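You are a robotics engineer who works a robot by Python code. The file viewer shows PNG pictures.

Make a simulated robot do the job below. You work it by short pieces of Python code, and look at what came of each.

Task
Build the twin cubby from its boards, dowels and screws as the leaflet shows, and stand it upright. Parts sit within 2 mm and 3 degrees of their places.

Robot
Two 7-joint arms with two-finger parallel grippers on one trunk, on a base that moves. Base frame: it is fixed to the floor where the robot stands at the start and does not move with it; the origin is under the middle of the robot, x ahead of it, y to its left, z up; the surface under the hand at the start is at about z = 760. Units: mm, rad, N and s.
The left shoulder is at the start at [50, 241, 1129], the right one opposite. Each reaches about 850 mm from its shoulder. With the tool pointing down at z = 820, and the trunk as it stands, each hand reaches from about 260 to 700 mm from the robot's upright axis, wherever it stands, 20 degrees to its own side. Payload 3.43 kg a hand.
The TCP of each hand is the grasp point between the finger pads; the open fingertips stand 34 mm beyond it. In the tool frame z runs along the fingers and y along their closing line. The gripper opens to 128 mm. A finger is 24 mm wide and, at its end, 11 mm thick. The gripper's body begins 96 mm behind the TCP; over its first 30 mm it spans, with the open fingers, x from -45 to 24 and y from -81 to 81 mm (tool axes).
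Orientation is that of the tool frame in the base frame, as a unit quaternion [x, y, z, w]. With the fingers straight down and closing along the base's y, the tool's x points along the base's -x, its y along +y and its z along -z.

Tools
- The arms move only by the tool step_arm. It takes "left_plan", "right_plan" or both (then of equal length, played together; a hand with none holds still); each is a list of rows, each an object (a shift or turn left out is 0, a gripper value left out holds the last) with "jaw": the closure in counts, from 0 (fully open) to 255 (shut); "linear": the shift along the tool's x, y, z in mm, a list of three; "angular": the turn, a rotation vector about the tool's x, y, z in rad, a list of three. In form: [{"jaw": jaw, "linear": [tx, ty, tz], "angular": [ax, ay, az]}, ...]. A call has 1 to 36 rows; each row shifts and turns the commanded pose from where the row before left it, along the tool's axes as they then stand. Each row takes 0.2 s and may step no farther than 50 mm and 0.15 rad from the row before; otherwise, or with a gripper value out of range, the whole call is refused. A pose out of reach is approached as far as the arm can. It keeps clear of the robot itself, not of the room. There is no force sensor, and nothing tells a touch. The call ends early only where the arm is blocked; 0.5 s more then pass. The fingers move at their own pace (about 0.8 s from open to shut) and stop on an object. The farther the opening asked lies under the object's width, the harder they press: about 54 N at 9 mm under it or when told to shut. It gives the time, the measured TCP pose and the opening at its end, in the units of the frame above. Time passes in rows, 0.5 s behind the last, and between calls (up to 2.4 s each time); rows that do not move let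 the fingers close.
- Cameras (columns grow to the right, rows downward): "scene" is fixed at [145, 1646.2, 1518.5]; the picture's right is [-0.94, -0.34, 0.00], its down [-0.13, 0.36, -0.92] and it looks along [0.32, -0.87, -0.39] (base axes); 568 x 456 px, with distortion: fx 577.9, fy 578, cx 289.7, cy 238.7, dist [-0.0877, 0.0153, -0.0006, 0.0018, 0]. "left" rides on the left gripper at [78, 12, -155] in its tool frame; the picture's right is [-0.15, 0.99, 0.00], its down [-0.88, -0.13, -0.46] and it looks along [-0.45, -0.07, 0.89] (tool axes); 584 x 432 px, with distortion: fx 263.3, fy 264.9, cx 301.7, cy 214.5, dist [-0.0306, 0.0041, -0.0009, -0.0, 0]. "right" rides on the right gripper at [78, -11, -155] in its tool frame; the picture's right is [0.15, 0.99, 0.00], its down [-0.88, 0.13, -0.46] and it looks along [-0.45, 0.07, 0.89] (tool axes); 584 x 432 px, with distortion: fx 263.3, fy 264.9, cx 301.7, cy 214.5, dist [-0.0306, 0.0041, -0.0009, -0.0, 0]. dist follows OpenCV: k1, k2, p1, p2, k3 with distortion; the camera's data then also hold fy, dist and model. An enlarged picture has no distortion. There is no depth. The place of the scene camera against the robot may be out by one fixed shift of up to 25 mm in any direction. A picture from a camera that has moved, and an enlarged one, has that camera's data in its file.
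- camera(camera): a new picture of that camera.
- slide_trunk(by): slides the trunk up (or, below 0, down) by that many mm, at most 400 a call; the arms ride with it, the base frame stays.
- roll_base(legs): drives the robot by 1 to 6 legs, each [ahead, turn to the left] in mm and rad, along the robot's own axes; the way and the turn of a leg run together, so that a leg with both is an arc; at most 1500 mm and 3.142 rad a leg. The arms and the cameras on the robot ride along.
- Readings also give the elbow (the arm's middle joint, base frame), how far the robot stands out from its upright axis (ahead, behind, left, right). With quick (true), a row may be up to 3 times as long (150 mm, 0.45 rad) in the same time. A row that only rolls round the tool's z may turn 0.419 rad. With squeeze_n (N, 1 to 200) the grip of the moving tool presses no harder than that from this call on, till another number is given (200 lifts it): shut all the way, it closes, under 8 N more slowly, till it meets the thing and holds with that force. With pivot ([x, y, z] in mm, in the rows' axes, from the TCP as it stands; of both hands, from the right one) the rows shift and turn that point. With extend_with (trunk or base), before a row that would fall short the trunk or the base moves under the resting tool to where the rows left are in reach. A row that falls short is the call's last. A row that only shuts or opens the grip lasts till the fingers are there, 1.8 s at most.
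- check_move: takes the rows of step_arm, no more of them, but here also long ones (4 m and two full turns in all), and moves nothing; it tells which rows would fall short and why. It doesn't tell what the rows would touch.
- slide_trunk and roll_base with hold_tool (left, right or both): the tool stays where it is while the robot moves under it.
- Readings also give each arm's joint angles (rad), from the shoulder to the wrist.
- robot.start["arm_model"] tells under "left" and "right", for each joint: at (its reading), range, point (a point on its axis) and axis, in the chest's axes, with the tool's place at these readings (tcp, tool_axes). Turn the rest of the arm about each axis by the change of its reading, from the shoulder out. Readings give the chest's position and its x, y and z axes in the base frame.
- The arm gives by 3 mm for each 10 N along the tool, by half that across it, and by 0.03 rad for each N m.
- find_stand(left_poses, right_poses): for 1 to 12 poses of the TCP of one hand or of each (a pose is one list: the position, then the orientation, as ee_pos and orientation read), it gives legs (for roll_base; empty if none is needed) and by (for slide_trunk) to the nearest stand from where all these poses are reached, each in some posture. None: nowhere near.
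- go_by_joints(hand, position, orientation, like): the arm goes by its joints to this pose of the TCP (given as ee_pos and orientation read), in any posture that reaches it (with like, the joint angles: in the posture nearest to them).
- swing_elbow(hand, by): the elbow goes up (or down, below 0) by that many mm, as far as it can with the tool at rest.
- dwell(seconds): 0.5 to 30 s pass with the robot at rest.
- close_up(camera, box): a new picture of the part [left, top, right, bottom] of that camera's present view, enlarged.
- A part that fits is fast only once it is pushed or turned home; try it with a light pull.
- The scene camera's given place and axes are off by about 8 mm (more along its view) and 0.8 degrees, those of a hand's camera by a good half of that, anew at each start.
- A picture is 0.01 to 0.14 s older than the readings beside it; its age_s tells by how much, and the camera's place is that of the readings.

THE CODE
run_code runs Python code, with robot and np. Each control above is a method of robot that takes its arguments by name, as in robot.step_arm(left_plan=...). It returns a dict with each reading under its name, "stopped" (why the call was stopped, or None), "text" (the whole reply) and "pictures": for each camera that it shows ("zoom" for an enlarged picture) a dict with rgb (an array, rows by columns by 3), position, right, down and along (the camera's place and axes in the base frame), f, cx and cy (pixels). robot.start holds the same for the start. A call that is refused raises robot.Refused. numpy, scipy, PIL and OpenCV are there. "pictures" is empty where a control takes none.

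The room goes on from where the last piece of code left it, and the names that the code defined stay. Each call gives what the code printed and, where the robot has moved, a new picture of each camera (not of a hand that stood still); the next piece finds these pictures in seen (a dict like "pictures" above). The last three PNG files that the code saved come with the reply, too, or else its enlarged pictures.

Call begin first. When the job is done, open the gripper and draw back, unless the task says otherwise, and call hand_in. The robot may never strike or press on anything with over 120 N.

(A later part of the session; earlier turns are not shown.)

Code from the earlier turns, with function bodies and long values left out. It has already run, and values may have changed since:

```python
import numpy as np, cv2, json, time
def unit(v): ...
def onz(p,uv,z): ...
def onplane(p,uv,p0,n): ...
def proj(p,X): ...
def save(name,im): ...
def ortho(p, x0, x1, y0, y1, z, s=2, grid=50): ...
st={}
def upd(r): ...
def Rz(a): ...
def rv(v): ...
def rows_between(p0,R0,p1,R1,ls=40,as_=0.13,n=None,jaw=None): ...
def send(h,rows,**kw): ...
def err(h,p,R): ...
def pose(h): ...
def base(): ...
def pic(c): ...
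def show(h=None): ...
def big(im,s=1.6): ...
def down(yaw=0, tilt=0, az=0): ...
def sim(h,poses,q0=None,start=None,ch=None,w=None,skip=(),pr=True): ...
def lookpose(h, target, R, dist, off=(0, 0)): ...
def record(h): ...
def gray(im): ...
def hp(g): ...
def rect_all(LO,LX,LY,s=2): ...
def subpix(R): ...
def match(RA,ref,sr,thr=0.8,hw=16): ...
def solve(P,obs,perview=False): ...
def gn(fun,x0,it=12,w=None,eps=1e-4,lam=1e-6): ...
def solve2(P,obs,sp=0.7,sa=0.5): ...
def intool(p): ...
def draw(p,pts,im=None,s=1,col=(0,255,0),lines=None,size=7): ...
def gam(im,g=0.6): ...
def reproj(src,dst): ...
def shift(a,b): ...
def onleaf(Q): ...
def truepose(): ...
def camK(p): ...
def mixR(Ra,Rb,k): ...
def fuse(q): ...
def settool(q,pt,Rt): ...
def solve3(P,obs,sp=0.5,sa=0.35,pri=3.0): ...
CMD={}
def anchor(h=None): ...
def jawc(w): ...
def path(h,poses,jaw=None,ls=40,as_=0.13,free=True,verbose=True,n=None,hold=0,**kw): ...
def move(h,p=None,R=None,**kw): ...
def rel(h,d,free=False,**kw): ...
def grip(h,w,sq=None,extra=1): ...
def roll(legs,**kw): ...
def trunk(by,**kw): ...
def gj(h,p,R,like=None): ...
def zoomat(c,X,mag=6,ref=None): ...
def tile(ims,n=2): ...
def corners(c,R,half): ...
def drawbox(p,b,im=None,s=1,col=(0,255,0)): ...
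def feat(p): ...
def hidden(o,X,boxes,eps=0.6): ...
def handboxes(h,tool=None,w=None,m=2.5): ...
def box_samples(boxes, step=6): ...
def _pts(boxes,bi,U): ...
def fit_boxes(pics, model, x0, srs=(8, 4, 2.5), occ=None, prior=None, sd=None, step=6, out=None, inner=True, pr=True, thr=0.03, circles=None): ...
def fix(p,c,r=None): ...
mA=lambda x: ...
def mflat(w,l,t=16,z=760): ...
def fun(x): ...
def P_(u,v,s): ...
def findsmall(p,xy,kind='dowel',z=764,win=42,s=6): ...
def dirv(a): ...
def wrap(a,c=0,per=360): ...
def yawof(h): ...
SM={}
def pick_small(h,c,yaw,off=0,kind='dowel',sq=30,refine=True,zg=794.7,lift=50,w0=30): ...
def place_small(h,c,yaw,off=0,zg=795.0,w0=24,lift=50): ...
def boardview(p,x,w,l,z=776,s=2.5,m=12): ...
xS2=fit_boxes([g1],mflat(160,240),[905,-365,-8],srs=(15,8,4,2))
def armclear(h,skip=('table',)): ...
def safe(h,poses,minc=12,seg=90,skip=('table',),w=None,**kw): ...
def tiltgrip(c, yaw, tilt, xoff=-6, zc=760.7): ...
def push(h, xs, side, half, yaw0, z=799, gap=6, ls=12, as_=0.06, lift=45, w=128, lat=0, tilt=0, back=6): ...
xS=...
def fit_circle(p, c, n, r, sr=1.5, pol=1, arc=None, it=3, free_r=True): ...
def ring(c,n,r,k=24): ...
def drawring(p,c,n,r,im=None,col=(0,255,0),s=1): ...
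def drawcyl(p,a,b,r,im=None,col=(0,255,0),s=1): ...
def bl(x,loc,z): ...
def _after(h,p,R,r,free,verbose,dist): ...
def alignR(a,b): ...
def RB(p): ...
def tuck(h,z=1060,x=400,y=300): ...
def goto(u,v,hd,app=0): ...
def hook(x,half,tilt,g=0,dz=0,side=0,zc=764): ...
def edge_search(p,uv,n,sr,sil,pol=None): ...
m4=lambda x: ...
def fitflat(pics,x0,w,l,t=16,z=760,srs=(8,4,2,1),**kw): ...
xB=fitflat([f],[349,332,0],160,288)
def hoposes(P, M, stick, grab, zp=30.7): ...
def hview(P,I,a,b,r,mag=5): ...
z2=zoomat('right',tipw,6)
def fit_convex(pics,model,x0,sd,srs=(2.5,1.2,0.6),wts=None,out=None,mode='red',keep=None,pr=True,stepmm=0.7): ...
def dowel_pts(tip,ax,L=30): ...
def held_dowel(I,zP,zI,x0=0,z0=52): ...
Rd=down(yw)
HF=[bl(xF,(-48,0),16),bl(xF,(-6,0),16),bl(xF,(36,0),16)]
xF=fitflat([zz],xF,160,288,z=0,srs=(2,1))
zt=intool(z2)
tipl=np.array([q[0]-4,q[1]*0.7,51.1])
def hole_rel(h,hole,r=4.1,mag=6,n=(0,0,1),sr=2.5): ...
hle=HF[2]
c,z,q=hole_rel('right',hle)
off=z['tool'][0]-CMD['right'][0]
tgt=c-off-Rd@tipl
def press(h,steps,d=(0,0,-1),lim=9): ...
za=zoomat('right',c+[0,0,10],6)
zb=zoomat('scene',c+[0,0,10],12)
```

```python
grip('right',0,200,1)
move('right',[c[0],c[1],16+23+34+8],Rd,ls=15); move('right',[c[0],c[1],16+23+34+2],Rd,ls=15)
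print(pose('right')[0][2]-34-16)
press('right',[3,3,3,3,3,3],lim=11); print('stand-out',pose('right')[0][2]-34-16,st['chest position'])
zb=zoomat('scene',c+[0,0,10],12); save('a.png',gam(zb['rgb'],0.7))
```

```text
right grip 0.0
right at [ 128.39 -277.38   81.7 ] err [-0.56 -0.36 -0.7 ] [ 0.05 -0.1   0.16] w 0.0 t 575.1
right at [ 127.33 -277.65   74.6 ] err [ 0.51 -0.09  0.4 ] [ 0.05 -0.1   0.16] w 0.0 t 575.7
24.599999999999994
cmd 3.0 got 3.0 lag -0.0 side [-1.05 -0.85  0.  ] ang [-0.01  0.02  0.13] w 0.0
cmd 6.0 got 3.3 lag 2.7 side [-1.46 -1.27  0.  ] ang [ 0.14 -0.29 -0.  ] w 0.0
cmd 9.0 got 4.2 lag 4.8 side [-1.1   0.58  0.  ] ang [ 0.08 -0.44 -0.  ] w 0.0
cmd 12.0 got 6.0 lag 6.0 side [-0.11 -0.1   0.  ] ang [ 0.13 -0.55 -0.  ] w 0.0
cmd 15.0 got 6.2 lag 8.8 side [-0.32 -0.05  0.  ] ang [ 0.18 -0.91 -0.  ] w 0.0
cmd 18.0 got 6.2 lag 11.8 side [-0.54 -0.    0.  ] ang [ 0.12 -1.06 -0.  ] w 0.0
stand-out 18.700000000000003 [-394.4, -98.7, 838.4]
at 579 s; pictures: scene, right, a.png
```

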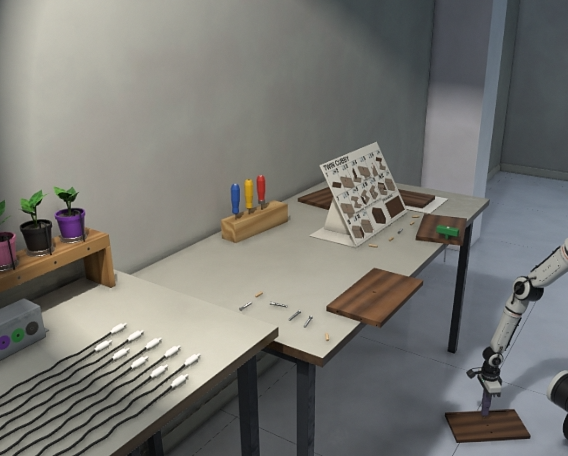

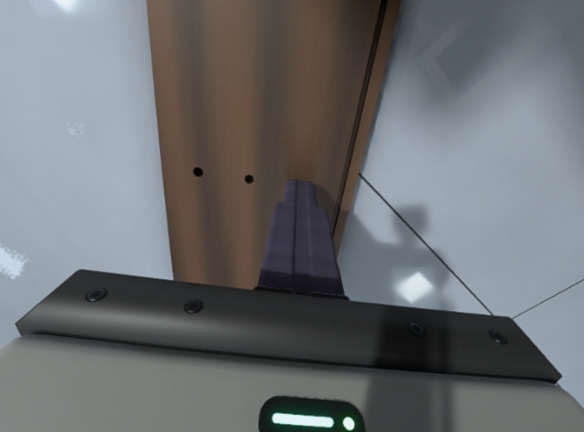

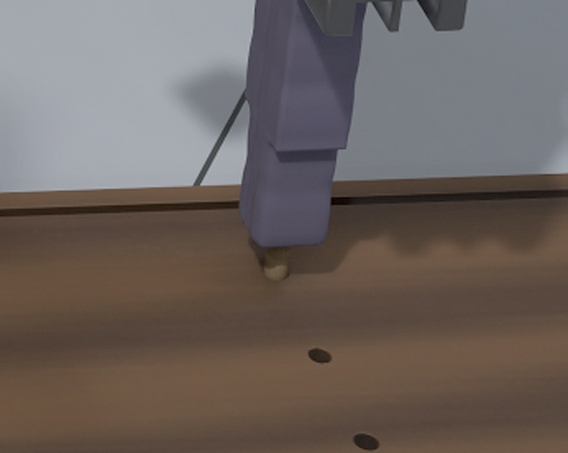

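```python
press('right',[2.5,2.5],lim=16); print('stand-out',pose('right')[0][2]-34-16)
rel('right',[0,0,45],ls=8,free=True)
move('right',CMD['right'][0]-Rd[:,0]*45,Rd,verbose=False)
zb=zoomat('scene',c+[0,0,10],14); za=zoomat('right',c+[0,0,10],6)
cs,rs,q=fit_circle(zb,onz(zb,(322,365),16),[0,0,1],3.8,3); print('scene offset',cs-HF[1],rs,q)
o=cs-HF[1]
save('a.png',tile([drawcyl(za,c,c+[0,0,19],4,gam(za['rgb'],0.6)),gam(zb['rgb'],0.7)[:436]],2)); print(zb['f']/np.linalg.norm(zb['position']-c))
```

```text
STOPPED: stopped in row 1 (right hand): the arm was blocked; the commanded pose is now the measured one
time_s: 580.0
left_ee_pos: [-332.0, 397.5, 769.6]
left_orientation: [0.921, 0.389, 0.001, 0.0]
left_gripper_width: 6.4
left_joint angles: [1.913, 1.072, -1.436, 1.878, -1.269, 1.929, 0.869]
left_elbow: [-610.9, 398.5, 895.8]
right_ee_pos: [54.5, -300.6, 66.2]
right_orientation: [0.981, 0.192, -0.013, -0.005]
right_gripper_width: 5.6
right_joint angles: [0.178, 0.695, -1.44, 0.62, -1.309, 0.288, 0.049]
right_elbow: [-15.6, -325.0, 591.6]
right joints allow a turn about the tool's z of: [4.189, -2.967]
trunk travel left (down, up): [-10.0, 391.0]
robot x, y, heading: [-393.9, -99.4, 0.802]
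stands out: [500.0, 280.0, 569.0, 535.0]
chest position: [-392.4, -100.8, 837.8]
chest axes: [[0.6942, 0.7198, -0.0001], [-0.7198, 0.6942, 0.0], [0.0, 0.0001, 1.0]]
stopped in row 1 (right hand): the arm was blocked; the commanded pose is now the measured one
cmd 2.5 got -9.3 lag 11.8 side [0.67 0.1  0.  ] ang [ 0.11 -1.57 -0.  ] w 5.6
stand-out 16.200000000000003
right at [ 126.49 -279.62  110.2 ] err [0.57 1.8  1.  ] [-0.1   0.21  0.  ] w 0.2 t 582.3
scene offset [ 2.68  8.91 -0.  ] 3.7533209972133097 1.0
3.029565749738635
at 583 s; pictures: scene, right, a.png
```

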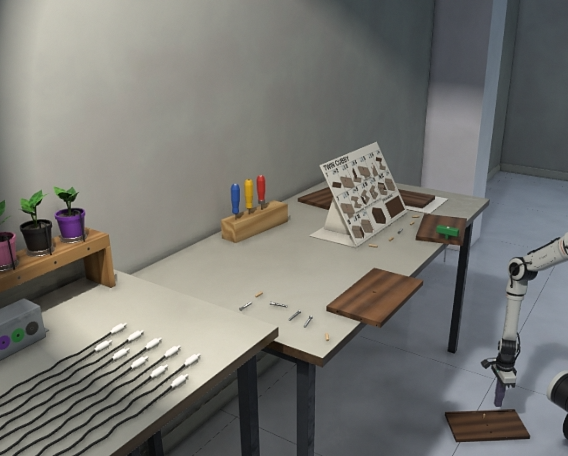

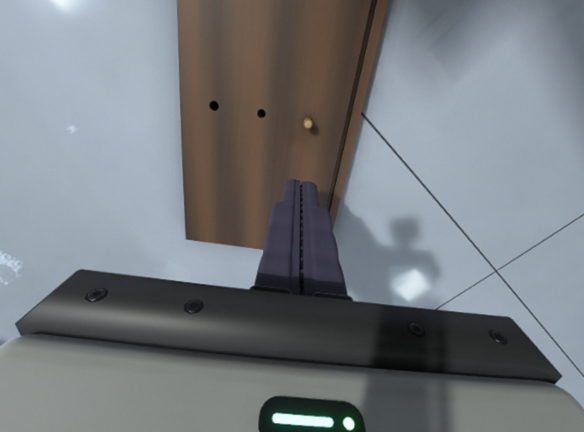

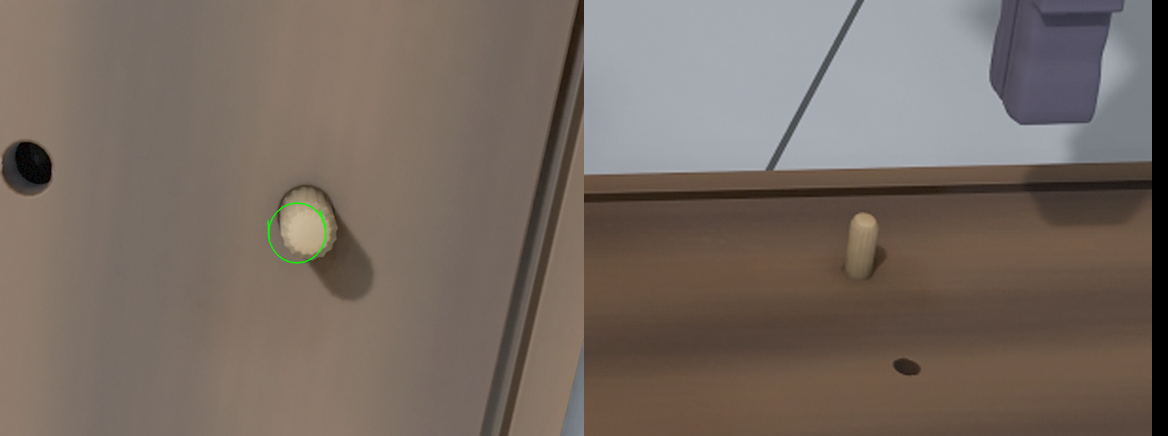

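```python
cc=HF[2]+o
for hh in (18,19,20,21,22,23): print(hh,proj(zb,np.array([cc+[0,0,hh]])+0)[0],'top rim row',proj(zb,ring(cc+[0,0,hh],[0,0,1],2.7))[:,1].min(),proj(zb,ring(cc+[0,0,hh-1.5],[0,0,1],4))[:,1].min())
print('base rim',proj(zb,ring(cc,[0,0,1],4.1))[:,1].max())
u=proj(zb,cc+[0,0,10]).astype(int)
save('a.png',big(gam(zb['rgb'],0.7)[u[1]-60:u[1]+60,u[0]-60:u[0]+60],4)); print(u-60)
```

```text
18 [278.77 221.42] top rim row 215.37630715671185 216.5221014261724
19 [279.18 218.72] top rim row 212.6724549280816 213.82058479138732
20 [279.59 216.01] top rim row 209.9676766262428 211.11814361563393
21 [280.  213.3] top rim row 207.2619717753414 208.41477742422148
22 [280.41 210.59] top rim row 204.55533989919786 205.71048574213546
23 [280.82 207.89] top rim row 201.84778052130605 203.00526809403436
base rim 279.23232407772593
[215 183]
at 583 s; pictures: a.png
```

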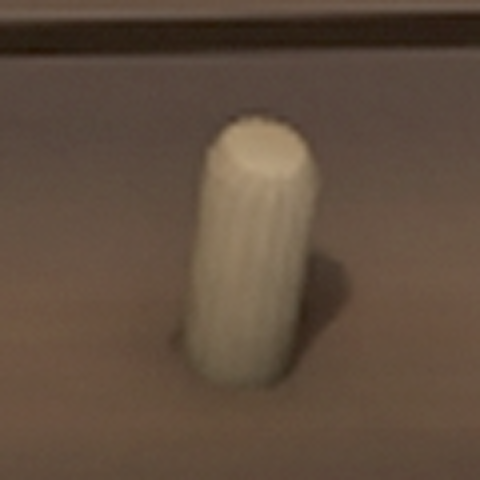

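```python
u=proj(z,c).astype(int); ims=[]
for d in (None,10,11,12,13):
    im=big(gam(z['rgb'],0.4),3)
    if d: im=drawring(z,c-[0,0,d],[0,0,1],4.1,im,s=3)
    ims.append(im[(u[1]-40)*3:(u[1]+40)*3,(u[0]-40)*3:(u[0]+40)*3])
save('a.png',np.hstack(ims))
```

```text
at 583 s; pictures: a.png
```

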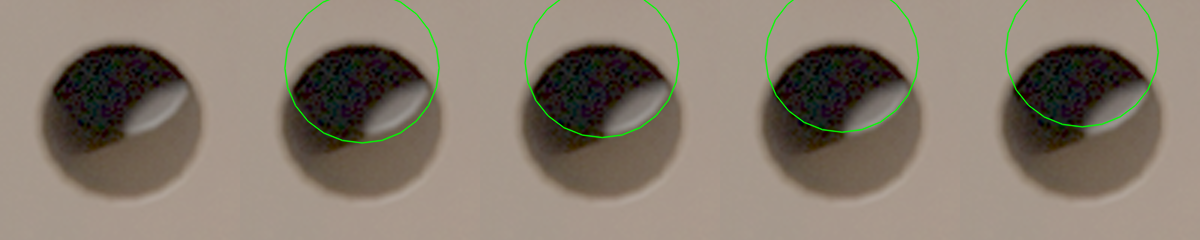

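```python
lib16 = r'''
def handover(P,M,stick=29.5,grab=11,kind='dowel',sq=45,pre=True):
    I='right' if P=='left' else 'left'; zp=29.5
    HP,HI=hoposes(P,M,stick,grab,zp); RI=HI[1]
    move(I,HI[0]-RI[:,2]*110,RI,jaw=jawc(26),verbose=False,squeeze_n=200)
    path(P,[(HP[0]-HP[1][:,2]*40,HP[1]),HP],verbose=False)
    move(I,HI[0]-RI[:,2]*30,RI,verbose=False)
    pP,RP=CMD[P]; endp=pP+RP@[stick,0,zp]
    move(I,endp-RI@[0,0,34-grab],RI,ls=10,verbose=False)
    z0=zoomat(P,endp-RP[:,0]*8,5)
    w=grip(I,0,sq,3)
    if not 3<w<11: save('a.png',gam(z0['rgb'],0.8)); raise RuntimeError('hand-over grip looks wrong')
    grip(P,26,extra=2)
    L=30 if kind=='dowel' else 50
    move(P,pP-RP[:,0]*(L-2),RP,ls=12,verbose=False)
    tipw=CMD[I][0]+RI@[0,0,34-grab+L-(0 if kind=='dowel' else 12)]
    zP=zoomat(P,tipw,6 if kind=='dowel' else 4.5); zI=zoomat(I,CMD[I][0]+RI@[0,0,34-grab+L],6)
    return zP,zI
def rimtop(zI,x,zt):
    # top of the dowel's rim in the holding hand's own picture
    t=intool(zI); ys=np.linspace(-2,2,9); out=[]
    X=np.array([[x+np.sqrt(16-y*y),y,zt-1.5] for y in ys]); uv=proj(t,X); n=proj(t,X+[0.5,0,0])-uv; n/=np.linalg.norm(n,axis=1,keepdims=True)
    d,q=edge_search(t,uv,n,9,np.full(len(X),True)); Q=onplane(t,uv+n*d[:,None],[0,0,zt-1.5],[0,0,1])
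    return np.percentile(Q[:,0]-np.sqrt(16-ys**2),75)
'''
open('/workdir/lib16.py','w').write(lib16)
exec(lib16)
hd=base()[2]
ps=[(RB([220,-400,230]),down(hd-20)),(RB([330,-370,400]),down(hd-10)),(RB([420,-260,600]),down(hd,20,hd+90))]
res=sim('right',ps); safe('right',ps,minc=25,skip=())
zP,zI=handover('left',[450,0,590])
xd,ims=held_dowel('right',zP,zI,0,52); save('a.png',tile(ims)); print('rim x',rimtop(zI,xd[0],xd[1]),'earlier',rimtop(z2,-0.7,51.1))
```

```text
0 [  99. -201.  230.] ikerr 0.0 clear 137 arm-side1 q [ 0.15  1.17 -1.22  1.67 -2.37  0.71  1.13] elb [ 134. -383.  703.]
1 [128. -91. 400.] ikerr 0.0 clear 89 arm-key q [ 0.49  1.29 -1.05  1.98 -2.04  1.2   0.88] elb [ 161. -366.  753.]
2 [ 77.  42. 600.] ikerr 0.0 clear 48 arm-side1 q [ 1.04  1.14 -0.97  1.92 -1.48  1.51  0.72] elb [ 181. -293.  774.]
right [ 77.2   42.48 600.7 ] clear (np.float64(48.10351067293013), 'arm-side1') elbow [ 183. -290.  778.] q [1.049, 1.14, -0.988, 1.918, -1.47, 1.51, 0.716]
right grip 6.0
left grip 26.4
cfit [-0.25 52.93 -0.32] n [36, 6] inl 0.95
rim x -0.234263823437189 earlier -1.1177993440252716
at 601 s; pictures: scene, right, left, a.png
```

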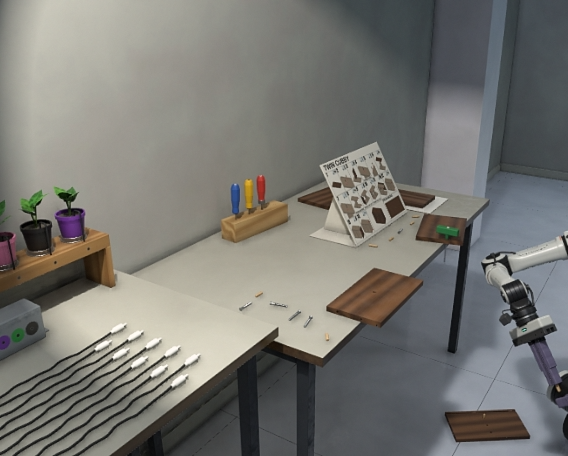

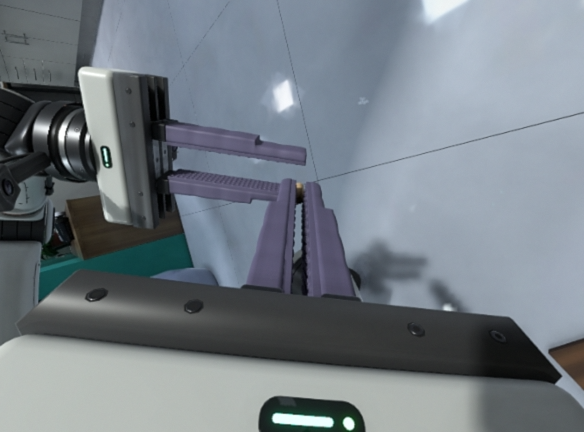

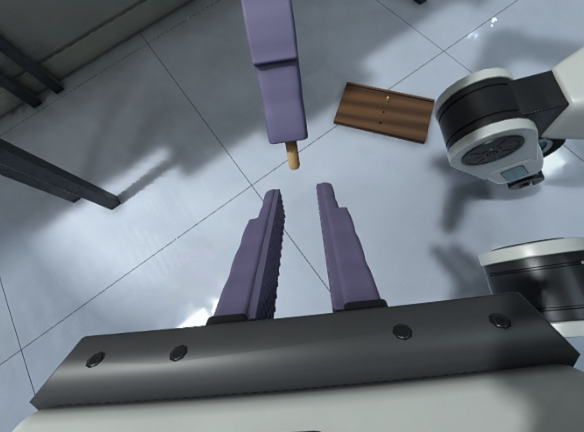

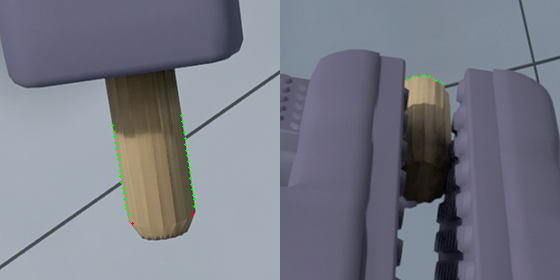

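```python
lib17 = r'''
def dowel_pts(tip,ax,L=30):
    ax=unit(ax); tip=np.array(tip,float)
    return np.r_[ring(tip,ax,2.8),ring(tip-ax*2.4,ax,4),ring(tip-ax*(L-2.4),ax,4),ring(tip-ax*L,ax,2.8)]
def held_dowel(I,zP,zI,x0=0,z0=53):
    pI,RI=zI['tool']
    def model(x): return dowel_pts([x[0],0,x[1]],[np.sin(np.radians(x[2])),0,np.cos(np.radians(x[2]))])@RI.T+pI
    a=dict(zP); a['occ']=[]
    x,ims=fit_convex([a],model,[x0,z0,0],[5,5,3],srs=(4,2.5,1.2,0.6),keep=lambda k,X,n:((X-pI)@RI)[:,2]>41)
    xo=rimtop(zI,x[0],x[1]-0.9); print('x by own camera %.2f'%xo)
    if abs(xo-x[0])<1.3: x[0]=0.7*xo+0.3*x[0]
    return x,ims
def hover(h,hole,tipl,R,gap=3,r=4.1,back=10,up=28):
    move(h,hole-R@tipl-R[:,0]*back+[0,0,up],R,ls=15,verbose=False); upd(robot.dwell(seconds=0.8))
    c,z,q=hole_rel(h,hole,r)
    if q<0.6 or np.linalg.norm(c-hole)>5: save('a.png',drawring(z,c,[0,0,1],r,gam(z['rgb'],0.6))); raise RuntimeError('hole not found well')
    off=z['tool'][0]-CMD[h][0]; off[2]=0
    move(h,c-off-R@tipl+[0,0,gap],R,ls=10,free=False,verbose=False); upd(robot.dwell(seconds=0.8))
    return c
def crop(p,X,hw=110,g=0.6,s=1):
    u=np.clip(proj(p,X).astype(int),[hw,hw],[p['rgb'].shape[1]-hw,p['rgb'].shape[0]-hw]); im=gam(p['rgb'][u[1]-hw:u[1]+hw,u[0]-hw:u[0]+hw],g)
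    return big(im,s) if s!=1 else im
'''
open('/workdir/lib17.py','w').write(lib17)
exec(lib17)
xd,ims=held_dowel('right',zP,zI)
move('right',CMD['right'][0]-CMD['right'][1][:,2]*60,None,verbose=False)
safe('right',[(RB([400,-300,560]),down(hd,15,hd+90)),(RB([330,-370,400]),down(hd-10)),(RB([220,-400,200]),Rd)],minc=25,skip=())
tipl=np.array([xd[0],0.1,xd[1]])
c=hover('right',HF[0],tipl,Rd)
za=zoomat('right',c,8); zb=zoomat('scene',c+o+[0,0,10],12)
save('a.png',np.hstack([ims[0],crop(za,c,140),crop(zb,c+o,140)]))
```

```text
cfit [-0.24 55.02 -0.19] n [52] inl 1.00
x by own camera -0.68
right [  97.99 -201.85  199.2 ] clear (np.float64(136.18433558838598), 'arm-side1') elbow [ 134. -363.  690.] q [0.283, 1.107, -1.417, 1.555, -2.368, 0.62, 1.241]
hole [  78.62 -211.46   16.  ] r 4.16 q 1.00 tool-cmd [-0.7   0.1   1.06]
at 616 s; pictures: scene, right, a.png
```

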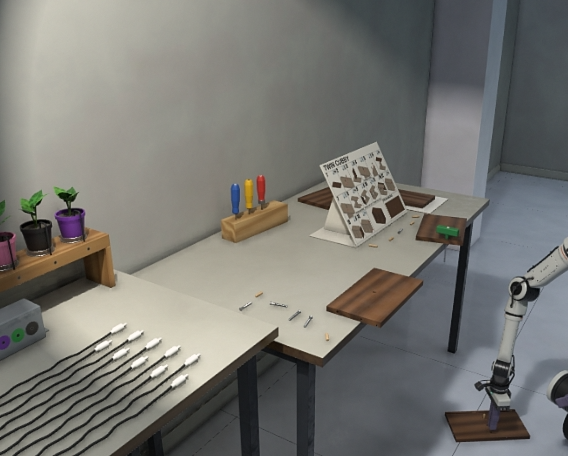

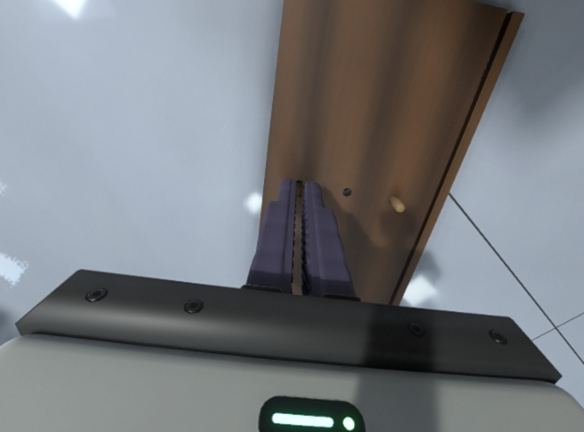

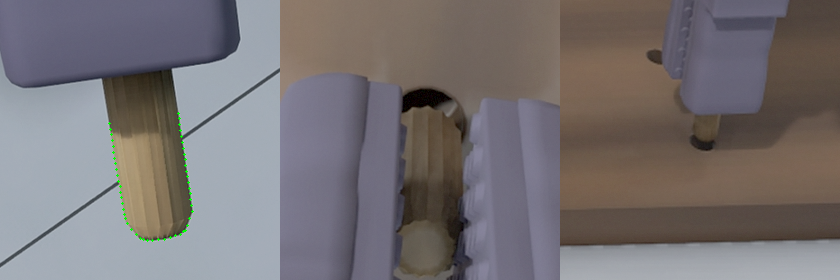

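```python
press('right',[5,4,3,3,3],lim=6)
za=zoomat('right',c,8)
rel('right',[0,0,2],verbose=False); grip('right',22,extra=2); rel('right',[0,0,28],ls=12,free=True,verbose=False)
zb=zoomat('scene',c+o+[0,0,10],14)
def standout(zs,cc,row): return np.interp(row,[proj(zs,ring(cc+[0,0,hh],[0,0,1],2.8))[:,1].min() for hh in (30,10)],[30,10])
grip('right',0,200,1)
move('right',[c[0],c[1],16+25+34+6],Rd,ls=15,verbose=False); move('right',[c[0],c[1],16+25+34],Rd,ls=15,verbose=False)
press('right',[4,4,3,2.5,2],lim=8); print('stand-out',pose('right')[0][2]-34-16)
rel('right',[0,0,50],ls=8,free=True)
zc=zoomat('scene',c+o+[0,0,10],14)
save('a.png',np.hstack([crop(za,c,140)]+[big(drawring(z_,c+o+[0,0,19],[0,0,1],2.8,big(gam(z_['rgb'],0.7),2),s=2),1)[313:593,428:708] for z_ in (zb,zc)]))
```

```text
cmd 5.0 got 5.3 lag -0.3 side [ 1.29 -0.29  0.  ] ang [-0.1  -0.05 -0.08] w 6.0
cmd 9.0 got 8.3 lag 0.7 side [ 0.23 -0.97  0.  ] ang [-0.1  -0.05 -0.08] w 6.0
cmd 12.0 got 9.3 lag 2.7 side [-0.38 -0.2   0.  ] ang [-0.1  -0.05 -0.08] w 6.0
cmd 15.0 got 12.5 lag 2.5 side [-0.91 -0.95  0.  ] ang [-0.05 -0.15 -0.08] w 6.0
cmd 18.0 got 16.3 lag 1.7 side [-1.08 -1.51  0.  ] ang [-0.1  -0.05 -0.08] w 6.0
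right grip 22.0
right grip 0.0
cmd 4.0 got 4.4 lag -0.4 side [ 0.97 -0.33  0.  ] ang [ 0.11  0.03 -0.07] w 0.0
cmd 8.0 got 5.4 lag 2.6 side [1.4  0.81 0.  ] ang [-0.04 -0.17 -0.07] w 0.0
cmd 11.0 got 6.9 lag 4.1 side [-0.    1.07  0.  ] ang [ 0.05 -0.38 -0.07] w 0.0
cmd 13.5 got 6.9 lag 6.6 side [-0.2   1.02  0.  ] ang [-0.   -0.53 -0.07] w 0.0
cmd 15.5 got 7.0 lag 8.5 side [-0.49  1.36  0.  ] ang [ 0.05 -0.64 -0.07] w 0.0
stand-out 18.0
right at [  78.44 -212.2   108.5 ] err [0.36 0.85 0.96] [-0.04  0.08  0.05] w 0.0 t 629.3
at 629 s; pictures: scene, right, a.png
```

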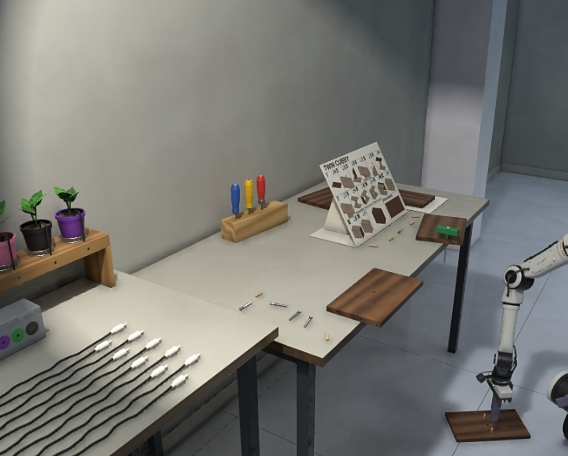

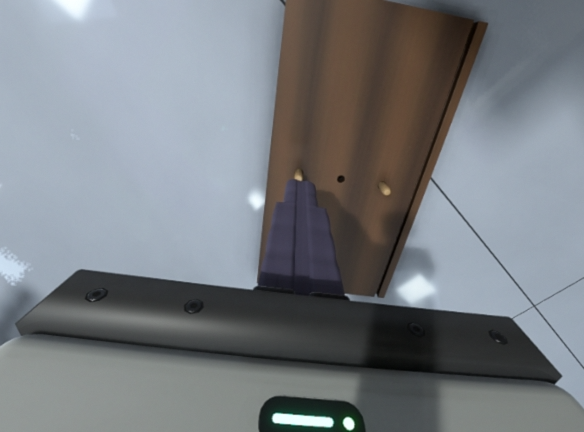

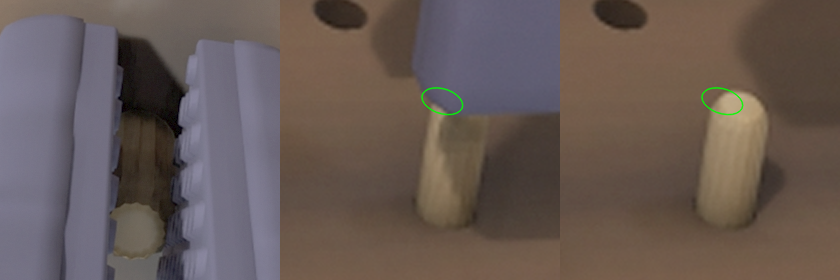

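```python
mid=(HF[0]+HF[2])/2
grip('right',110,200,2)
move('right',mid+[0,0,34+40],Rd,verbose=False); move('right',mid+[0,0,34+1.5],Rd,ls=10)
grip('right',0,200,3)
rel('right',[0,0,12],ls=4)
def bpose(pics,p,R,half,srs=(4,2,1),sd=(10,10,10,5,5,5),**kw):
    x=fit_boxes(pics,lambda x:[(p+x[:3],rv(np.radians(x[3:]))@R,half)],np.zeros(6),srs=srs,sd=sd,**kw); return p+x[:3],rv(np.radians(x[3:]))@R
ims=[]
for k in range(3):
    f=pic('right'); ims.append(crop(zoomat('scene',mid+o,5),mid+o,200,0.7))
    pb,Rb=bpose([f],np.array([xF[0],xF[1],20]),Rz(xF[2]),[80,144,8],srs=(6,3,1.5),sd=(3,3,10,5,5,1)); print(st['time_s'],pb,st['right_gripper_width'],pose('right')[0])
    if k<2: upd(robot.dwell(seconds=8))
save('a.png',np.hstack(ims))
```

```text
right grip 109.6
right at [ 101.63 -244.06   50.7 ] err [ 0.78 -0.16  0.8 ] [-0.1  -0.05  0.03] w 109.6 t 632.8
right grip 89.8
right at [ 100.98 -245.57   62.1 ] err [1.28 1.38 1.25] [0.12 0.06 0.16] w 89.8 t 639.9
fit [ 0.03 -0.04 -0.71 -0.   -0.   -0.85] n 42 inl 1.00 sd [7.89 6.68 4.13 9.87 7.21 0.23]
639.9 [ 107.3  -250.78   19.29] 89.8 [ 100.98 -245.57   62.1 ]
fit [-0.02  0.03 -0.59  0.08  0.04 -0.84] n 42 inl 1.00 sd [7.89 6.68 4.2  9.87 7.21 0.23]
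649.2 [ 107.25 -250.71   19.41] 89.8 [ 101.15 -245.01   62.3 ]
fit [-0.02  0.03 -0.61  0.1   0.03 -0.84] n 42 inl 1.00 sd [7.89 6.68 4.21 9.87 7.21 0.23]
658.6 [ 107.25 -250.71   19.39] 89.8 [ 101.15 -245.01   62.3 ]
at 660 s; pictures: scene, right, a.png
```

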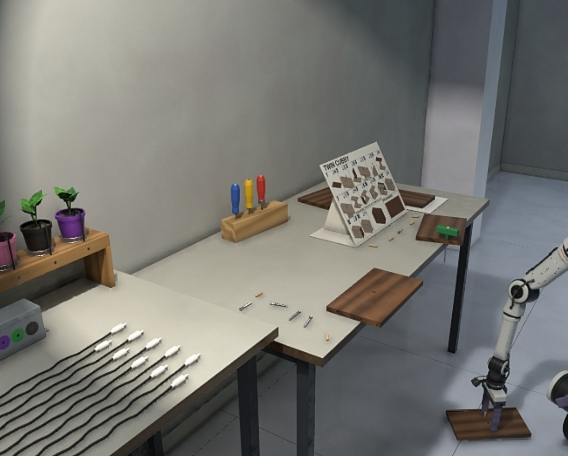

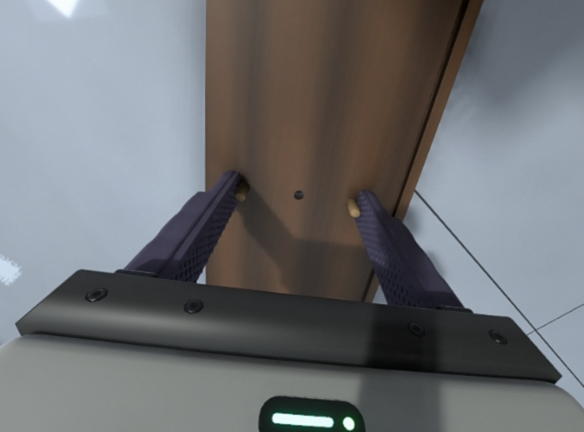

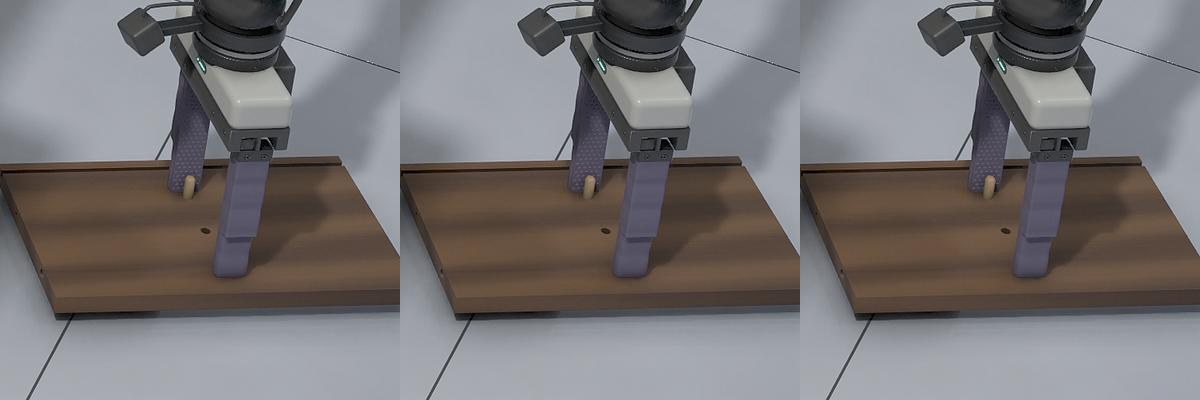

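```python
GA=pose('right'); GA=(GA[1].T@(pb-GA[0]),GA[1].T@Rb)
tuck('left',800)
rel('right',[0,0,110],ls=15,free=True)
trunk(1129-st['chest position'][2])
roll([[0,30]]); show('right')
hd=base()[2]
ps=[(RB([300,-420,620]),down(hd-24)),(RB([400,-380,800]),down(hd-10)),(RB([440,-300,950]),down(hd+20))]
res=sim('right',ps); path('right',ps,ls=25,as_=0.07); show('right')
```

```text
right at [ 102.09 -244.66  171.9 ] err [0.16 0.47 1.45] [0.07 0.16 0.16] w 89.8 t 667.9
chest 1126.8 None
base [-354.04 -193.65   90.45] None
right p [ 64.94  -9.04 460.  ] z [0.003, -0.0, -1.0] y [0.917, -0.399, 0.003] w 89.8 q [0.314, 1.084, -1.597, 1.436, -2.423, 0.452, 1.333] elb [152. -89. 970.]
0 [ 64. 110. 620.] ikerr 0.0 clear 131 B q [ 0.5   1.33 -1.29  1.8  -2.05  0.91  1.02] elb [ 181.  -90. 1048.]
1 [ 23. 209. 800.] ikerr 0.0 clear 140 B q [ 0.9   1.27 -1.08  1.9  -1.8   1.48  0.77] elb [ 175.  -48. 1067.]
2 [-57. 249. 950.] ikerr 0.0 clear 207 B q [ 1.45  1.03 -1.22  1.85 -1.57  1.82  0.46] elb [ 140.   35. 1112.]
right at [-57.3  249.48 950.7 ] err [-0.18 -0.8  -0.7 ] [ 0.05 -0.15 -0.34] w 89.8 t 681.5
right p [-57.3  249.48 950.7 ] z [-0.003, -0.001, -1.0] y [0.935, 0.355, -0.003] w 89.8 q [1.381, 1.018, -1.134, 1.848, -1.592, 1.857, 0.454] elb [ 135.   37. 1101.]
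at 682 s; pictures: scene, right, left
```

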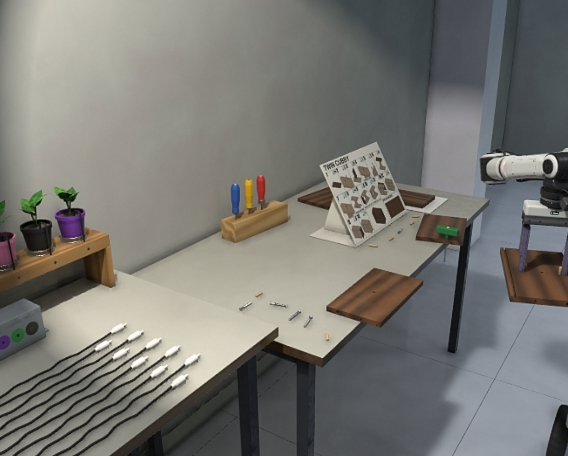

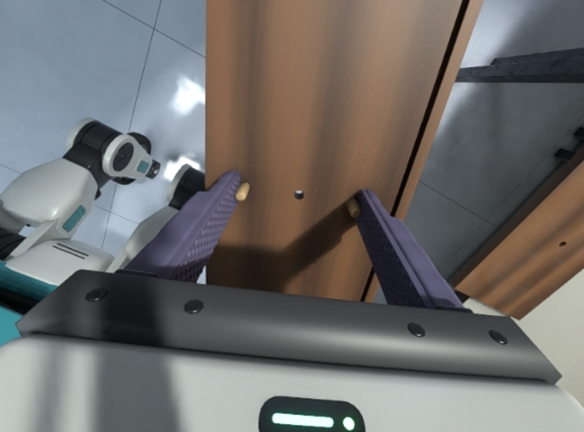

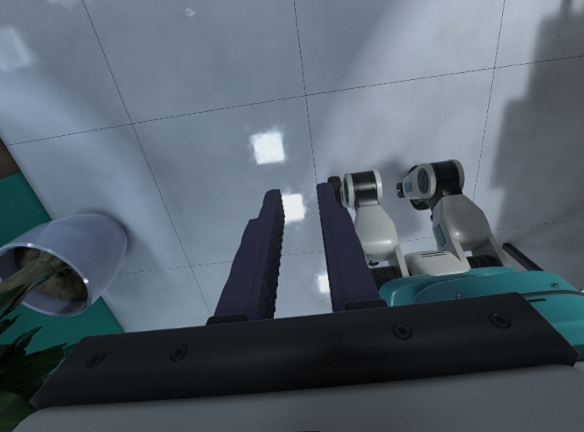

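```python
hd=base()[2]
path('right',[(RB([420,-140,950]),down(hd+90))],ls=25,as_=0.07)
goto(40,270,0,200); show()
```

```text
right at [-217.88  228.87  948.7 ] err [ 0.57 -1.44  1.3 ] [ 0.01 -0.11  0.4 ] w 89.8 t 687.7
base [-358.96 -193.77   67.18] None
base [-164.55  267.03   67.36] None
base [-164.33  266.16   -0.31] None
base [ 44.11 264.18   0.03] None
left p [ 439.42  566.38 1090.6 ] z [0.006, 0.003, -1.0] y [0.003, -1.0, -0.003] w 26.4 q [2.014, 1.042, -1.484, 1.833, -1.218, 1.957, 0.871] elb [ 246.  764. 1205.]
right p [462.87 124.18 943.6 ] z [-0.0, 0.003, -1.0] y [1.0, -0.006, -0.0] w 89.8 q [1.539, 0.663, -1.375, 1.904, -1.534, 1.744, -0.321] elb [ 348. -150. 1129.]
base [ 44.11 264.18   0.03] chest z 1130.7 out [499.0, 280.0, 563.0, 479.0]
at 719 s; pictures: scene, right, left
```

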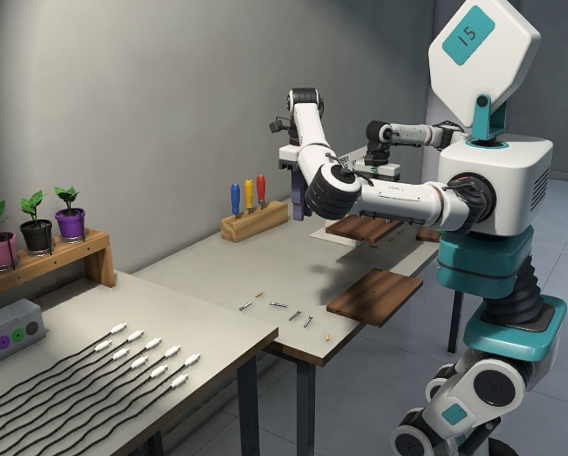

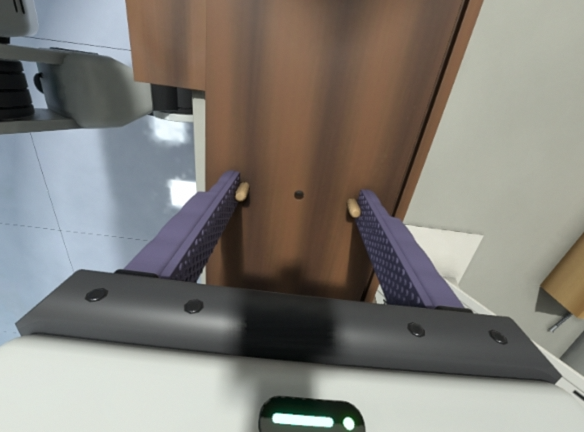

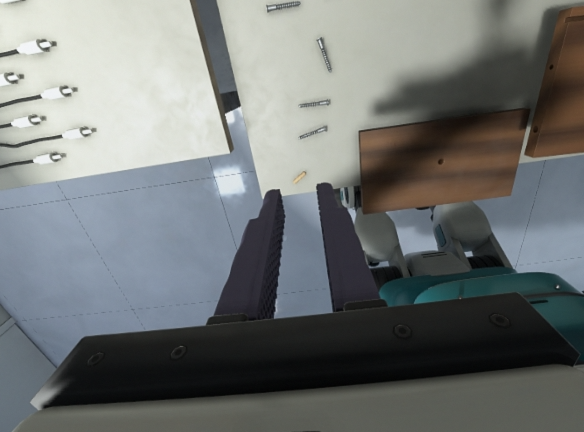

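```python
Rb=np.eye(3); Rt=Rb@GA[1].T; pt=np.array([555,305,768])-Rt@GA[0]
Rt=down(np.degrees(np.arctan2(Rt[1,0],Rt[0,0]))); print(pt,Rt)
path('right',[([480,250,900],Rt),(pt+[0,0,50],Rt),(pt+[0,0,8],Rt)],ls=25)
move('right',pt-[0,0,1],Rt,ls=3,free=False); grip('right',112,extra=2); move('right',pt+[0,0,70],Rt,ls=20)
move('right',[500,200,960],down(40),verbose=False)
f=pic('right'); xBot=fitflat([f],[555,305,0],160,288)
lib18 = r'''
MAP={}
def rect2(x,w,l): return np.array([bl(x,(a*w/2,b*l/2),0)[:2] for a,b in((-1,-1),(-1,1),(1,1),(1,-1))])
def gap2(A,B):
    g=-1e9
    for Pq in (A,B):
        for i in range(4):
            e=Pq[(i+1)%4]-Pq[i]; n=unit([e[1],-e[0]]); a=A@n; b=B@n; g=max(g,b.min()-a.max(),a.min()-b.max())
    return g
def sweep(name,xs,w,l,side=None,half=None,wo=128):
    items={k:v for k,v in MAP.items() if k!=name}
    items.update({k:([c[0],c[1],a],32 if k[0]=='d' else 52,10) for k,(c,a) in SM.items()})
    best=(1e9,'')
    for a,b in zip(xs[:-1],xs[1:]):
        for t in np.linspace(0,1,40):
            x=np.array(a,float)*(1-t)+np.array(b,float)*t; Rs=[rect2(x,w,l)]
            if side is not None:
                for s in(-1,1):
                    c=np.r_[x[:2],0]+dirv(x[2]+side)*(half+15)+dirv(x[2]+side+90)*s*(wo/2+6); Rs.append(rect2([c[0],c[1],x[2]+side],32,14))
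            for k,(xx,ww,ll) in items.items():
                for A in Rs: best=min(best,(gap2(A,rect2(xx,ww,ll)),k))
    print('sweep of',name,'least gap %.0f to %s'%best)
    if best[0]<8: raise RuntimeError('path not free')
'''
open('/workdir/lib18.py','w').write(lib18)
exec(lib18)
for k in ('d6','d7'): SM.pop(k)
MAP.update(side1=(xS,160,240),bottom=(xBot,160,288),top=(xB,160,288),leaflet=([660,-173,0],200,416),key=([322,-159,0],78,24),side2=(xS2,160,240),panel=([633,-526,0],306,224),rack=([950,90,-5.8],72,280))
sweep('top',[xB,[370,322,0]],160,288,180,80); sweep('top',[[370,322,0],[370,40,0]],160,288,90,144,112)
```

```text
[546.74 303.39 810.9 ] [[-0.01  1.    0.  ]
 [ 1.    0.01  0.  ]
 [ 0.    0.   -1.  ]]
right at [546.15 304.33 819.  ] err [ 0.58 -0.93 -0.1 ] [-0.14 -0.18  0.12] w 89.8 t 723.7
right at [546.96 302.78 811.  ] err [-0.22  0.61 -1.1 ] [-0.04  0.32  0.12] w 89.8 t 724.9
right grip 111.8
right at [545.32 301.95 882.  ] err [ 1.42  1.45 -1.1 ] [ 0.14  0.18 -0.04] w 111.8 t 727.9
fit [555.52 302.77  -0.13   0.12] n 90 inl 0.88 sd [0.19 0.48 0.14 0.8 ]
sweep of top least gap 25 to bottom
sweep of top least gap 22 to side1
at 730 s; pictures: scene, right
```

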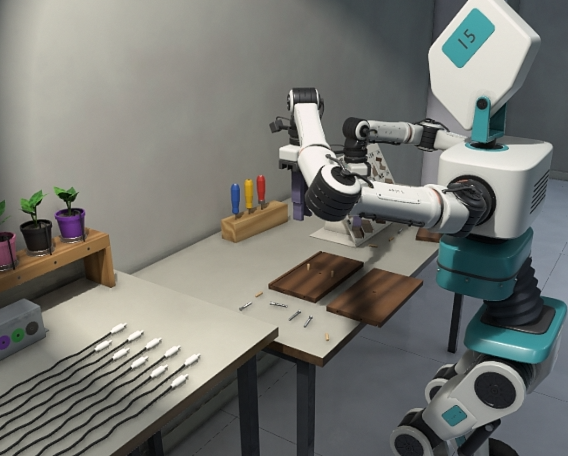

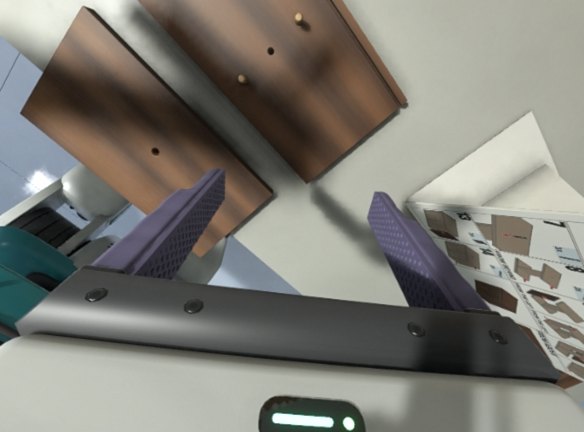

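```python
tuck('right'); tuck('left')
roll([[-130,0]]); goto(130,-290,0,220); show()
move('right',[560,-530,960],down(0),verbose=False)
f=pic('right'); z=zoomat('right',[630,-526,770],1.6,f)
save('a.png',ortho(z,440,830,-700,-380,779,1.6))
```

```text
base [-90.29 266.76  -0.08] None
base [-87.64 265.27 -90.21] None
base [ -91.99 -286.5   -90.15] None
base [ -89.38 -293.47   -0.43] None
base [ 126.85 -289.54   -0.48] None
left p [ 532.31    2.35 1060.  ] z [-0.004, -0.0, -1.0] y [-0.009, -1.0, 0.001] w 26.4 q [1.99, 1.058, -1.538, 1.862, -1.244, 1.888, 0.862] elb [ 337.  206. 1195.]
right p [ 526.12 -596.43 1058.8 ] z [0.0, 0.0, -1.0] y [-0.009, -1.0, 0.0] w 111.8 q [1.969, 1.063, -1.51, 1.868, -1.255, 1.899, 0.86] elb [ 329. -796. 1194.]
base [ 126.85 -289.54   -0.48] chest z 1127.5 out [504.0, 280.0, 565.0, 566.0]
at 754 s; pictures: scene, right, left, a.png
```

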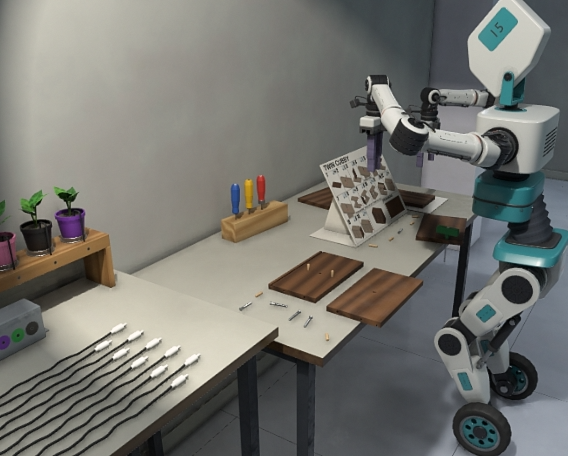

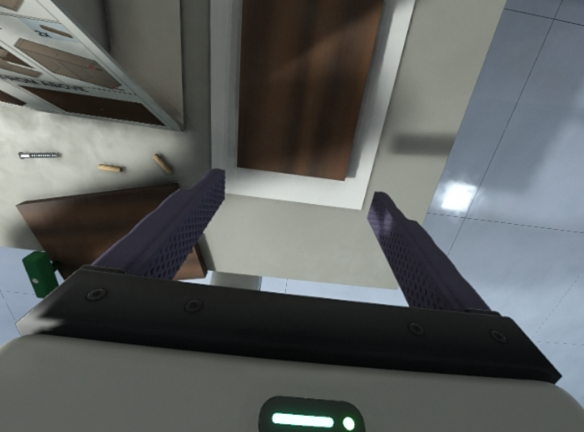

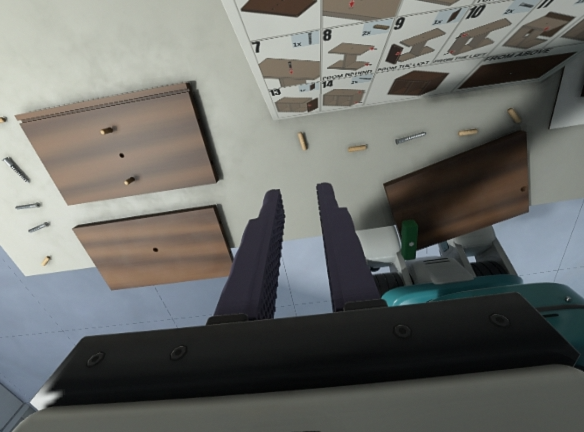

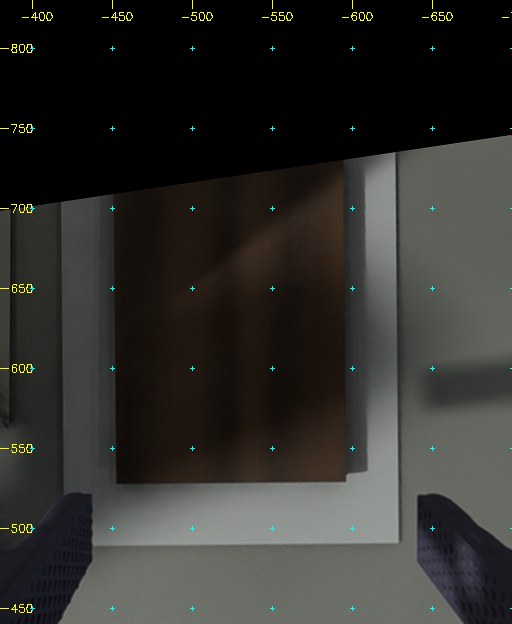

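```python
move('left',[470,60,1060],down(0),verbose=False)
move('right',[640,-530,980],down(0,10,0),jaw=0,verbose=False)
f=pic('right'); z=zoomat('right',[633,-524,770],1.35,f)
x=fit_boxes([z],lambda x:[([x[0],x[1],771],Rz(x[2]),[x[3]/2,x[4]/2,8])],[633,-524,0.3,208,144],srs=(5,2,1))
xD=x[:3]
def fitpanel(p,x0,z=763):
    x=np.array(x0,float)
    for sr in (6,3,1.5):
        ob=[]
        for side,(hw,hl) in ((0,(3,4)),(180,(3,4)),(90,(4,3)),(270,(4,3))):
            n=dirv(x[2]+side); t=dirv(x[2]+side+90); X=np.array([x[0],x[1],z])+n*x[hw]/2+np.linspace(-0.46,0.46,25)[:,None]*x[hl]*t
            uv=proj(p,X); ok=(uv[:,0]>8)&(uv[:,0]<p['rgb'].shape[1]-8)&(uv[:,1]>8)&(uv[:,1]<p['rgb'].shape[0]-8)&~hidden(p['position'],X,p['occ'])
            if ok.sum()<2: continue
            nn=proj(p,X+n)-uv; sc=np.linalg.norm(nn,axis=1).mean(); nn/=np.linalg.norm(nn,axis=1,keepdims=True)
            d,q=edge_search(p,uv[ok],nn[ok],sr*sc,None,-1); ob.append((side,hw,onz(p,uv[ok]+nn[ok]*d[:,None],z)[q>0.03]))
        xp=x.copy(); x,r,C=gn(lambda x:np.r_[np.concatenate([(Q-[x[0],x[1],z])@dirv(x[2]+s)-x[hw]/2 for s,hw,Q in ob]),(x-xp)*0.02],x,w=lambda r:1/(1+(r/0.7)**2))
    print('panel',x,[(s,len(Q)) for s,hw,Q in ob],'rms %.2f'%np.median(abs(r))); return x
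xP=fitpanel(z,[633,-524,0.3,300,220])
save('a.png',drawbox(z,([xP[0],xP[1],761.5],Rz(xP[2]),[xP[3]/2,xP[4]/2,1.5]),gam(z['rgb'],0.7)))
```

```text
fit [ 631.6  -523.29    0.56  207.85  143.49] n 116 inl 0.94 sd [0.2  0.16 0.13 0.39 0.31]
panel [ 631.25 -523.31    0.54  299.13  218.94] [(0, 25), (90, 19), (270, 25)] rms 0.08
at 756 s; pictures: scene, right, left, a.png
```

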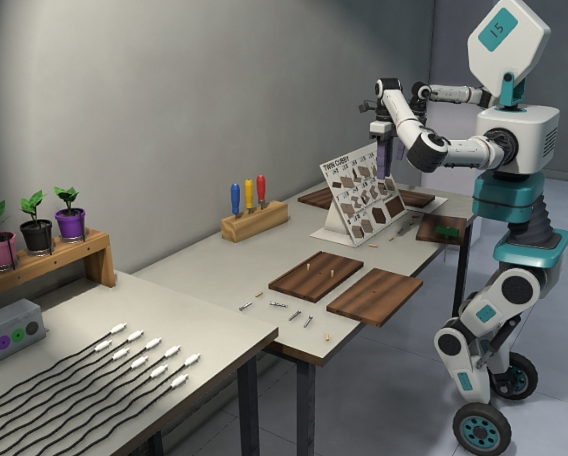

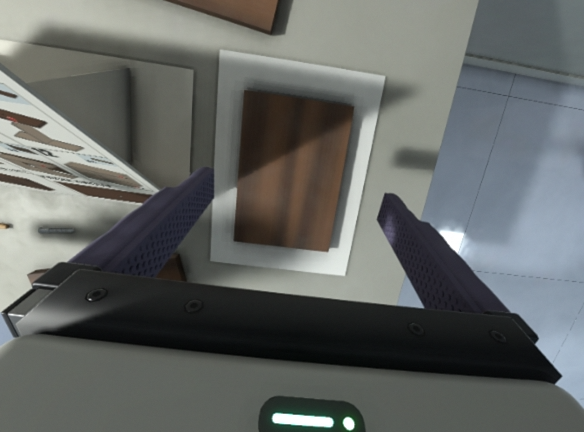

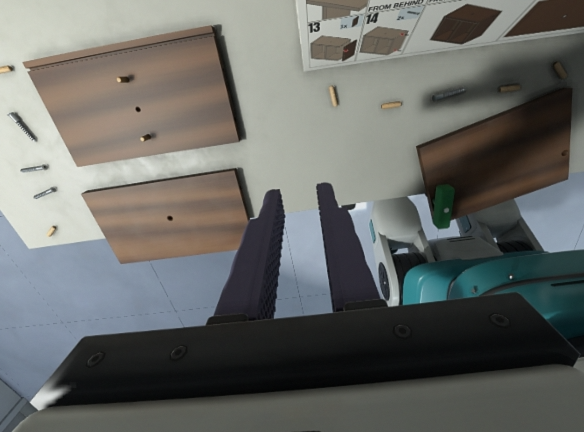

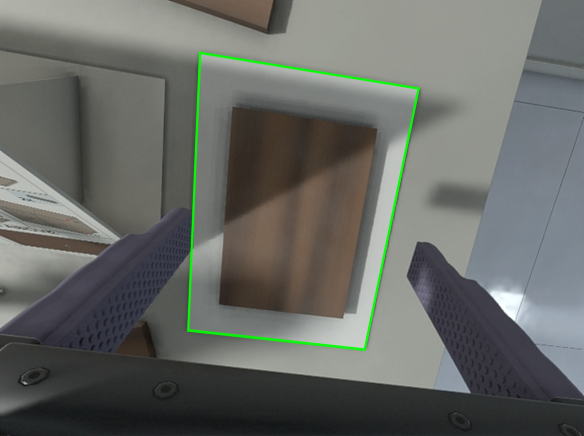

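```python
MAP.pop('panel')
sweep('divider',[xD,[366,-523,0]],208,144,0,104,100)
ps=[([753,-523,850],down(0)),([753,-523,801],down(0)),([480,-523,801],down(0))]; _=sim('right',ps,w=100,skip=('table',))
push('right',[xD,[550,-523.5,0.3]],0,104,xD[2],z=801,w=100,lift=120)
f=pic('right'); xD=fitflat([f],[550,-523.5,0.3],208,144,z=763); xP=fitpanel(f,xP)
```

```text
sweep of divider least gap 38 to side2
0 [ 753. -523.  850.] ikerr 0.0 clear 59 leaflet q [ 1.54  0.36 -1.67  0.78 -1.51  1.47  0.41] elb [ 472. -625. 1114.]
1 [ 753. -523.  801.] ikerr 0.0 clear 59 leaflet q [ 1.45  0.33 -1.67  0.72 -1.54  1.4   0.39] elb [ 472. -617. 1088.]
2 [ 480. -523.  801.] ikerr 0.0 clear 59 leaflet q [ 1.4   1.02 -1.69  2.18 -1.8   1.4   1.18] elb [ 349. -788. 1092.]
right at [ 665.92 -523.02  802.6 ] err [ 0.08  0.13 -1.6 ] [ 0.07  0.36 -0.11] w 100.1 t 762.3
fit [ 550.79 -524.62    0.55    0.16] n 88 inl 0.80 sd [0.43 0.32 0.29 1.13]
panel [ 631.22 -523.06    0.62  299.12  219.63] [(0, 25), (90, 12), (270, 15)] rms 0.06
at 764 s; pictures: scene, right
```

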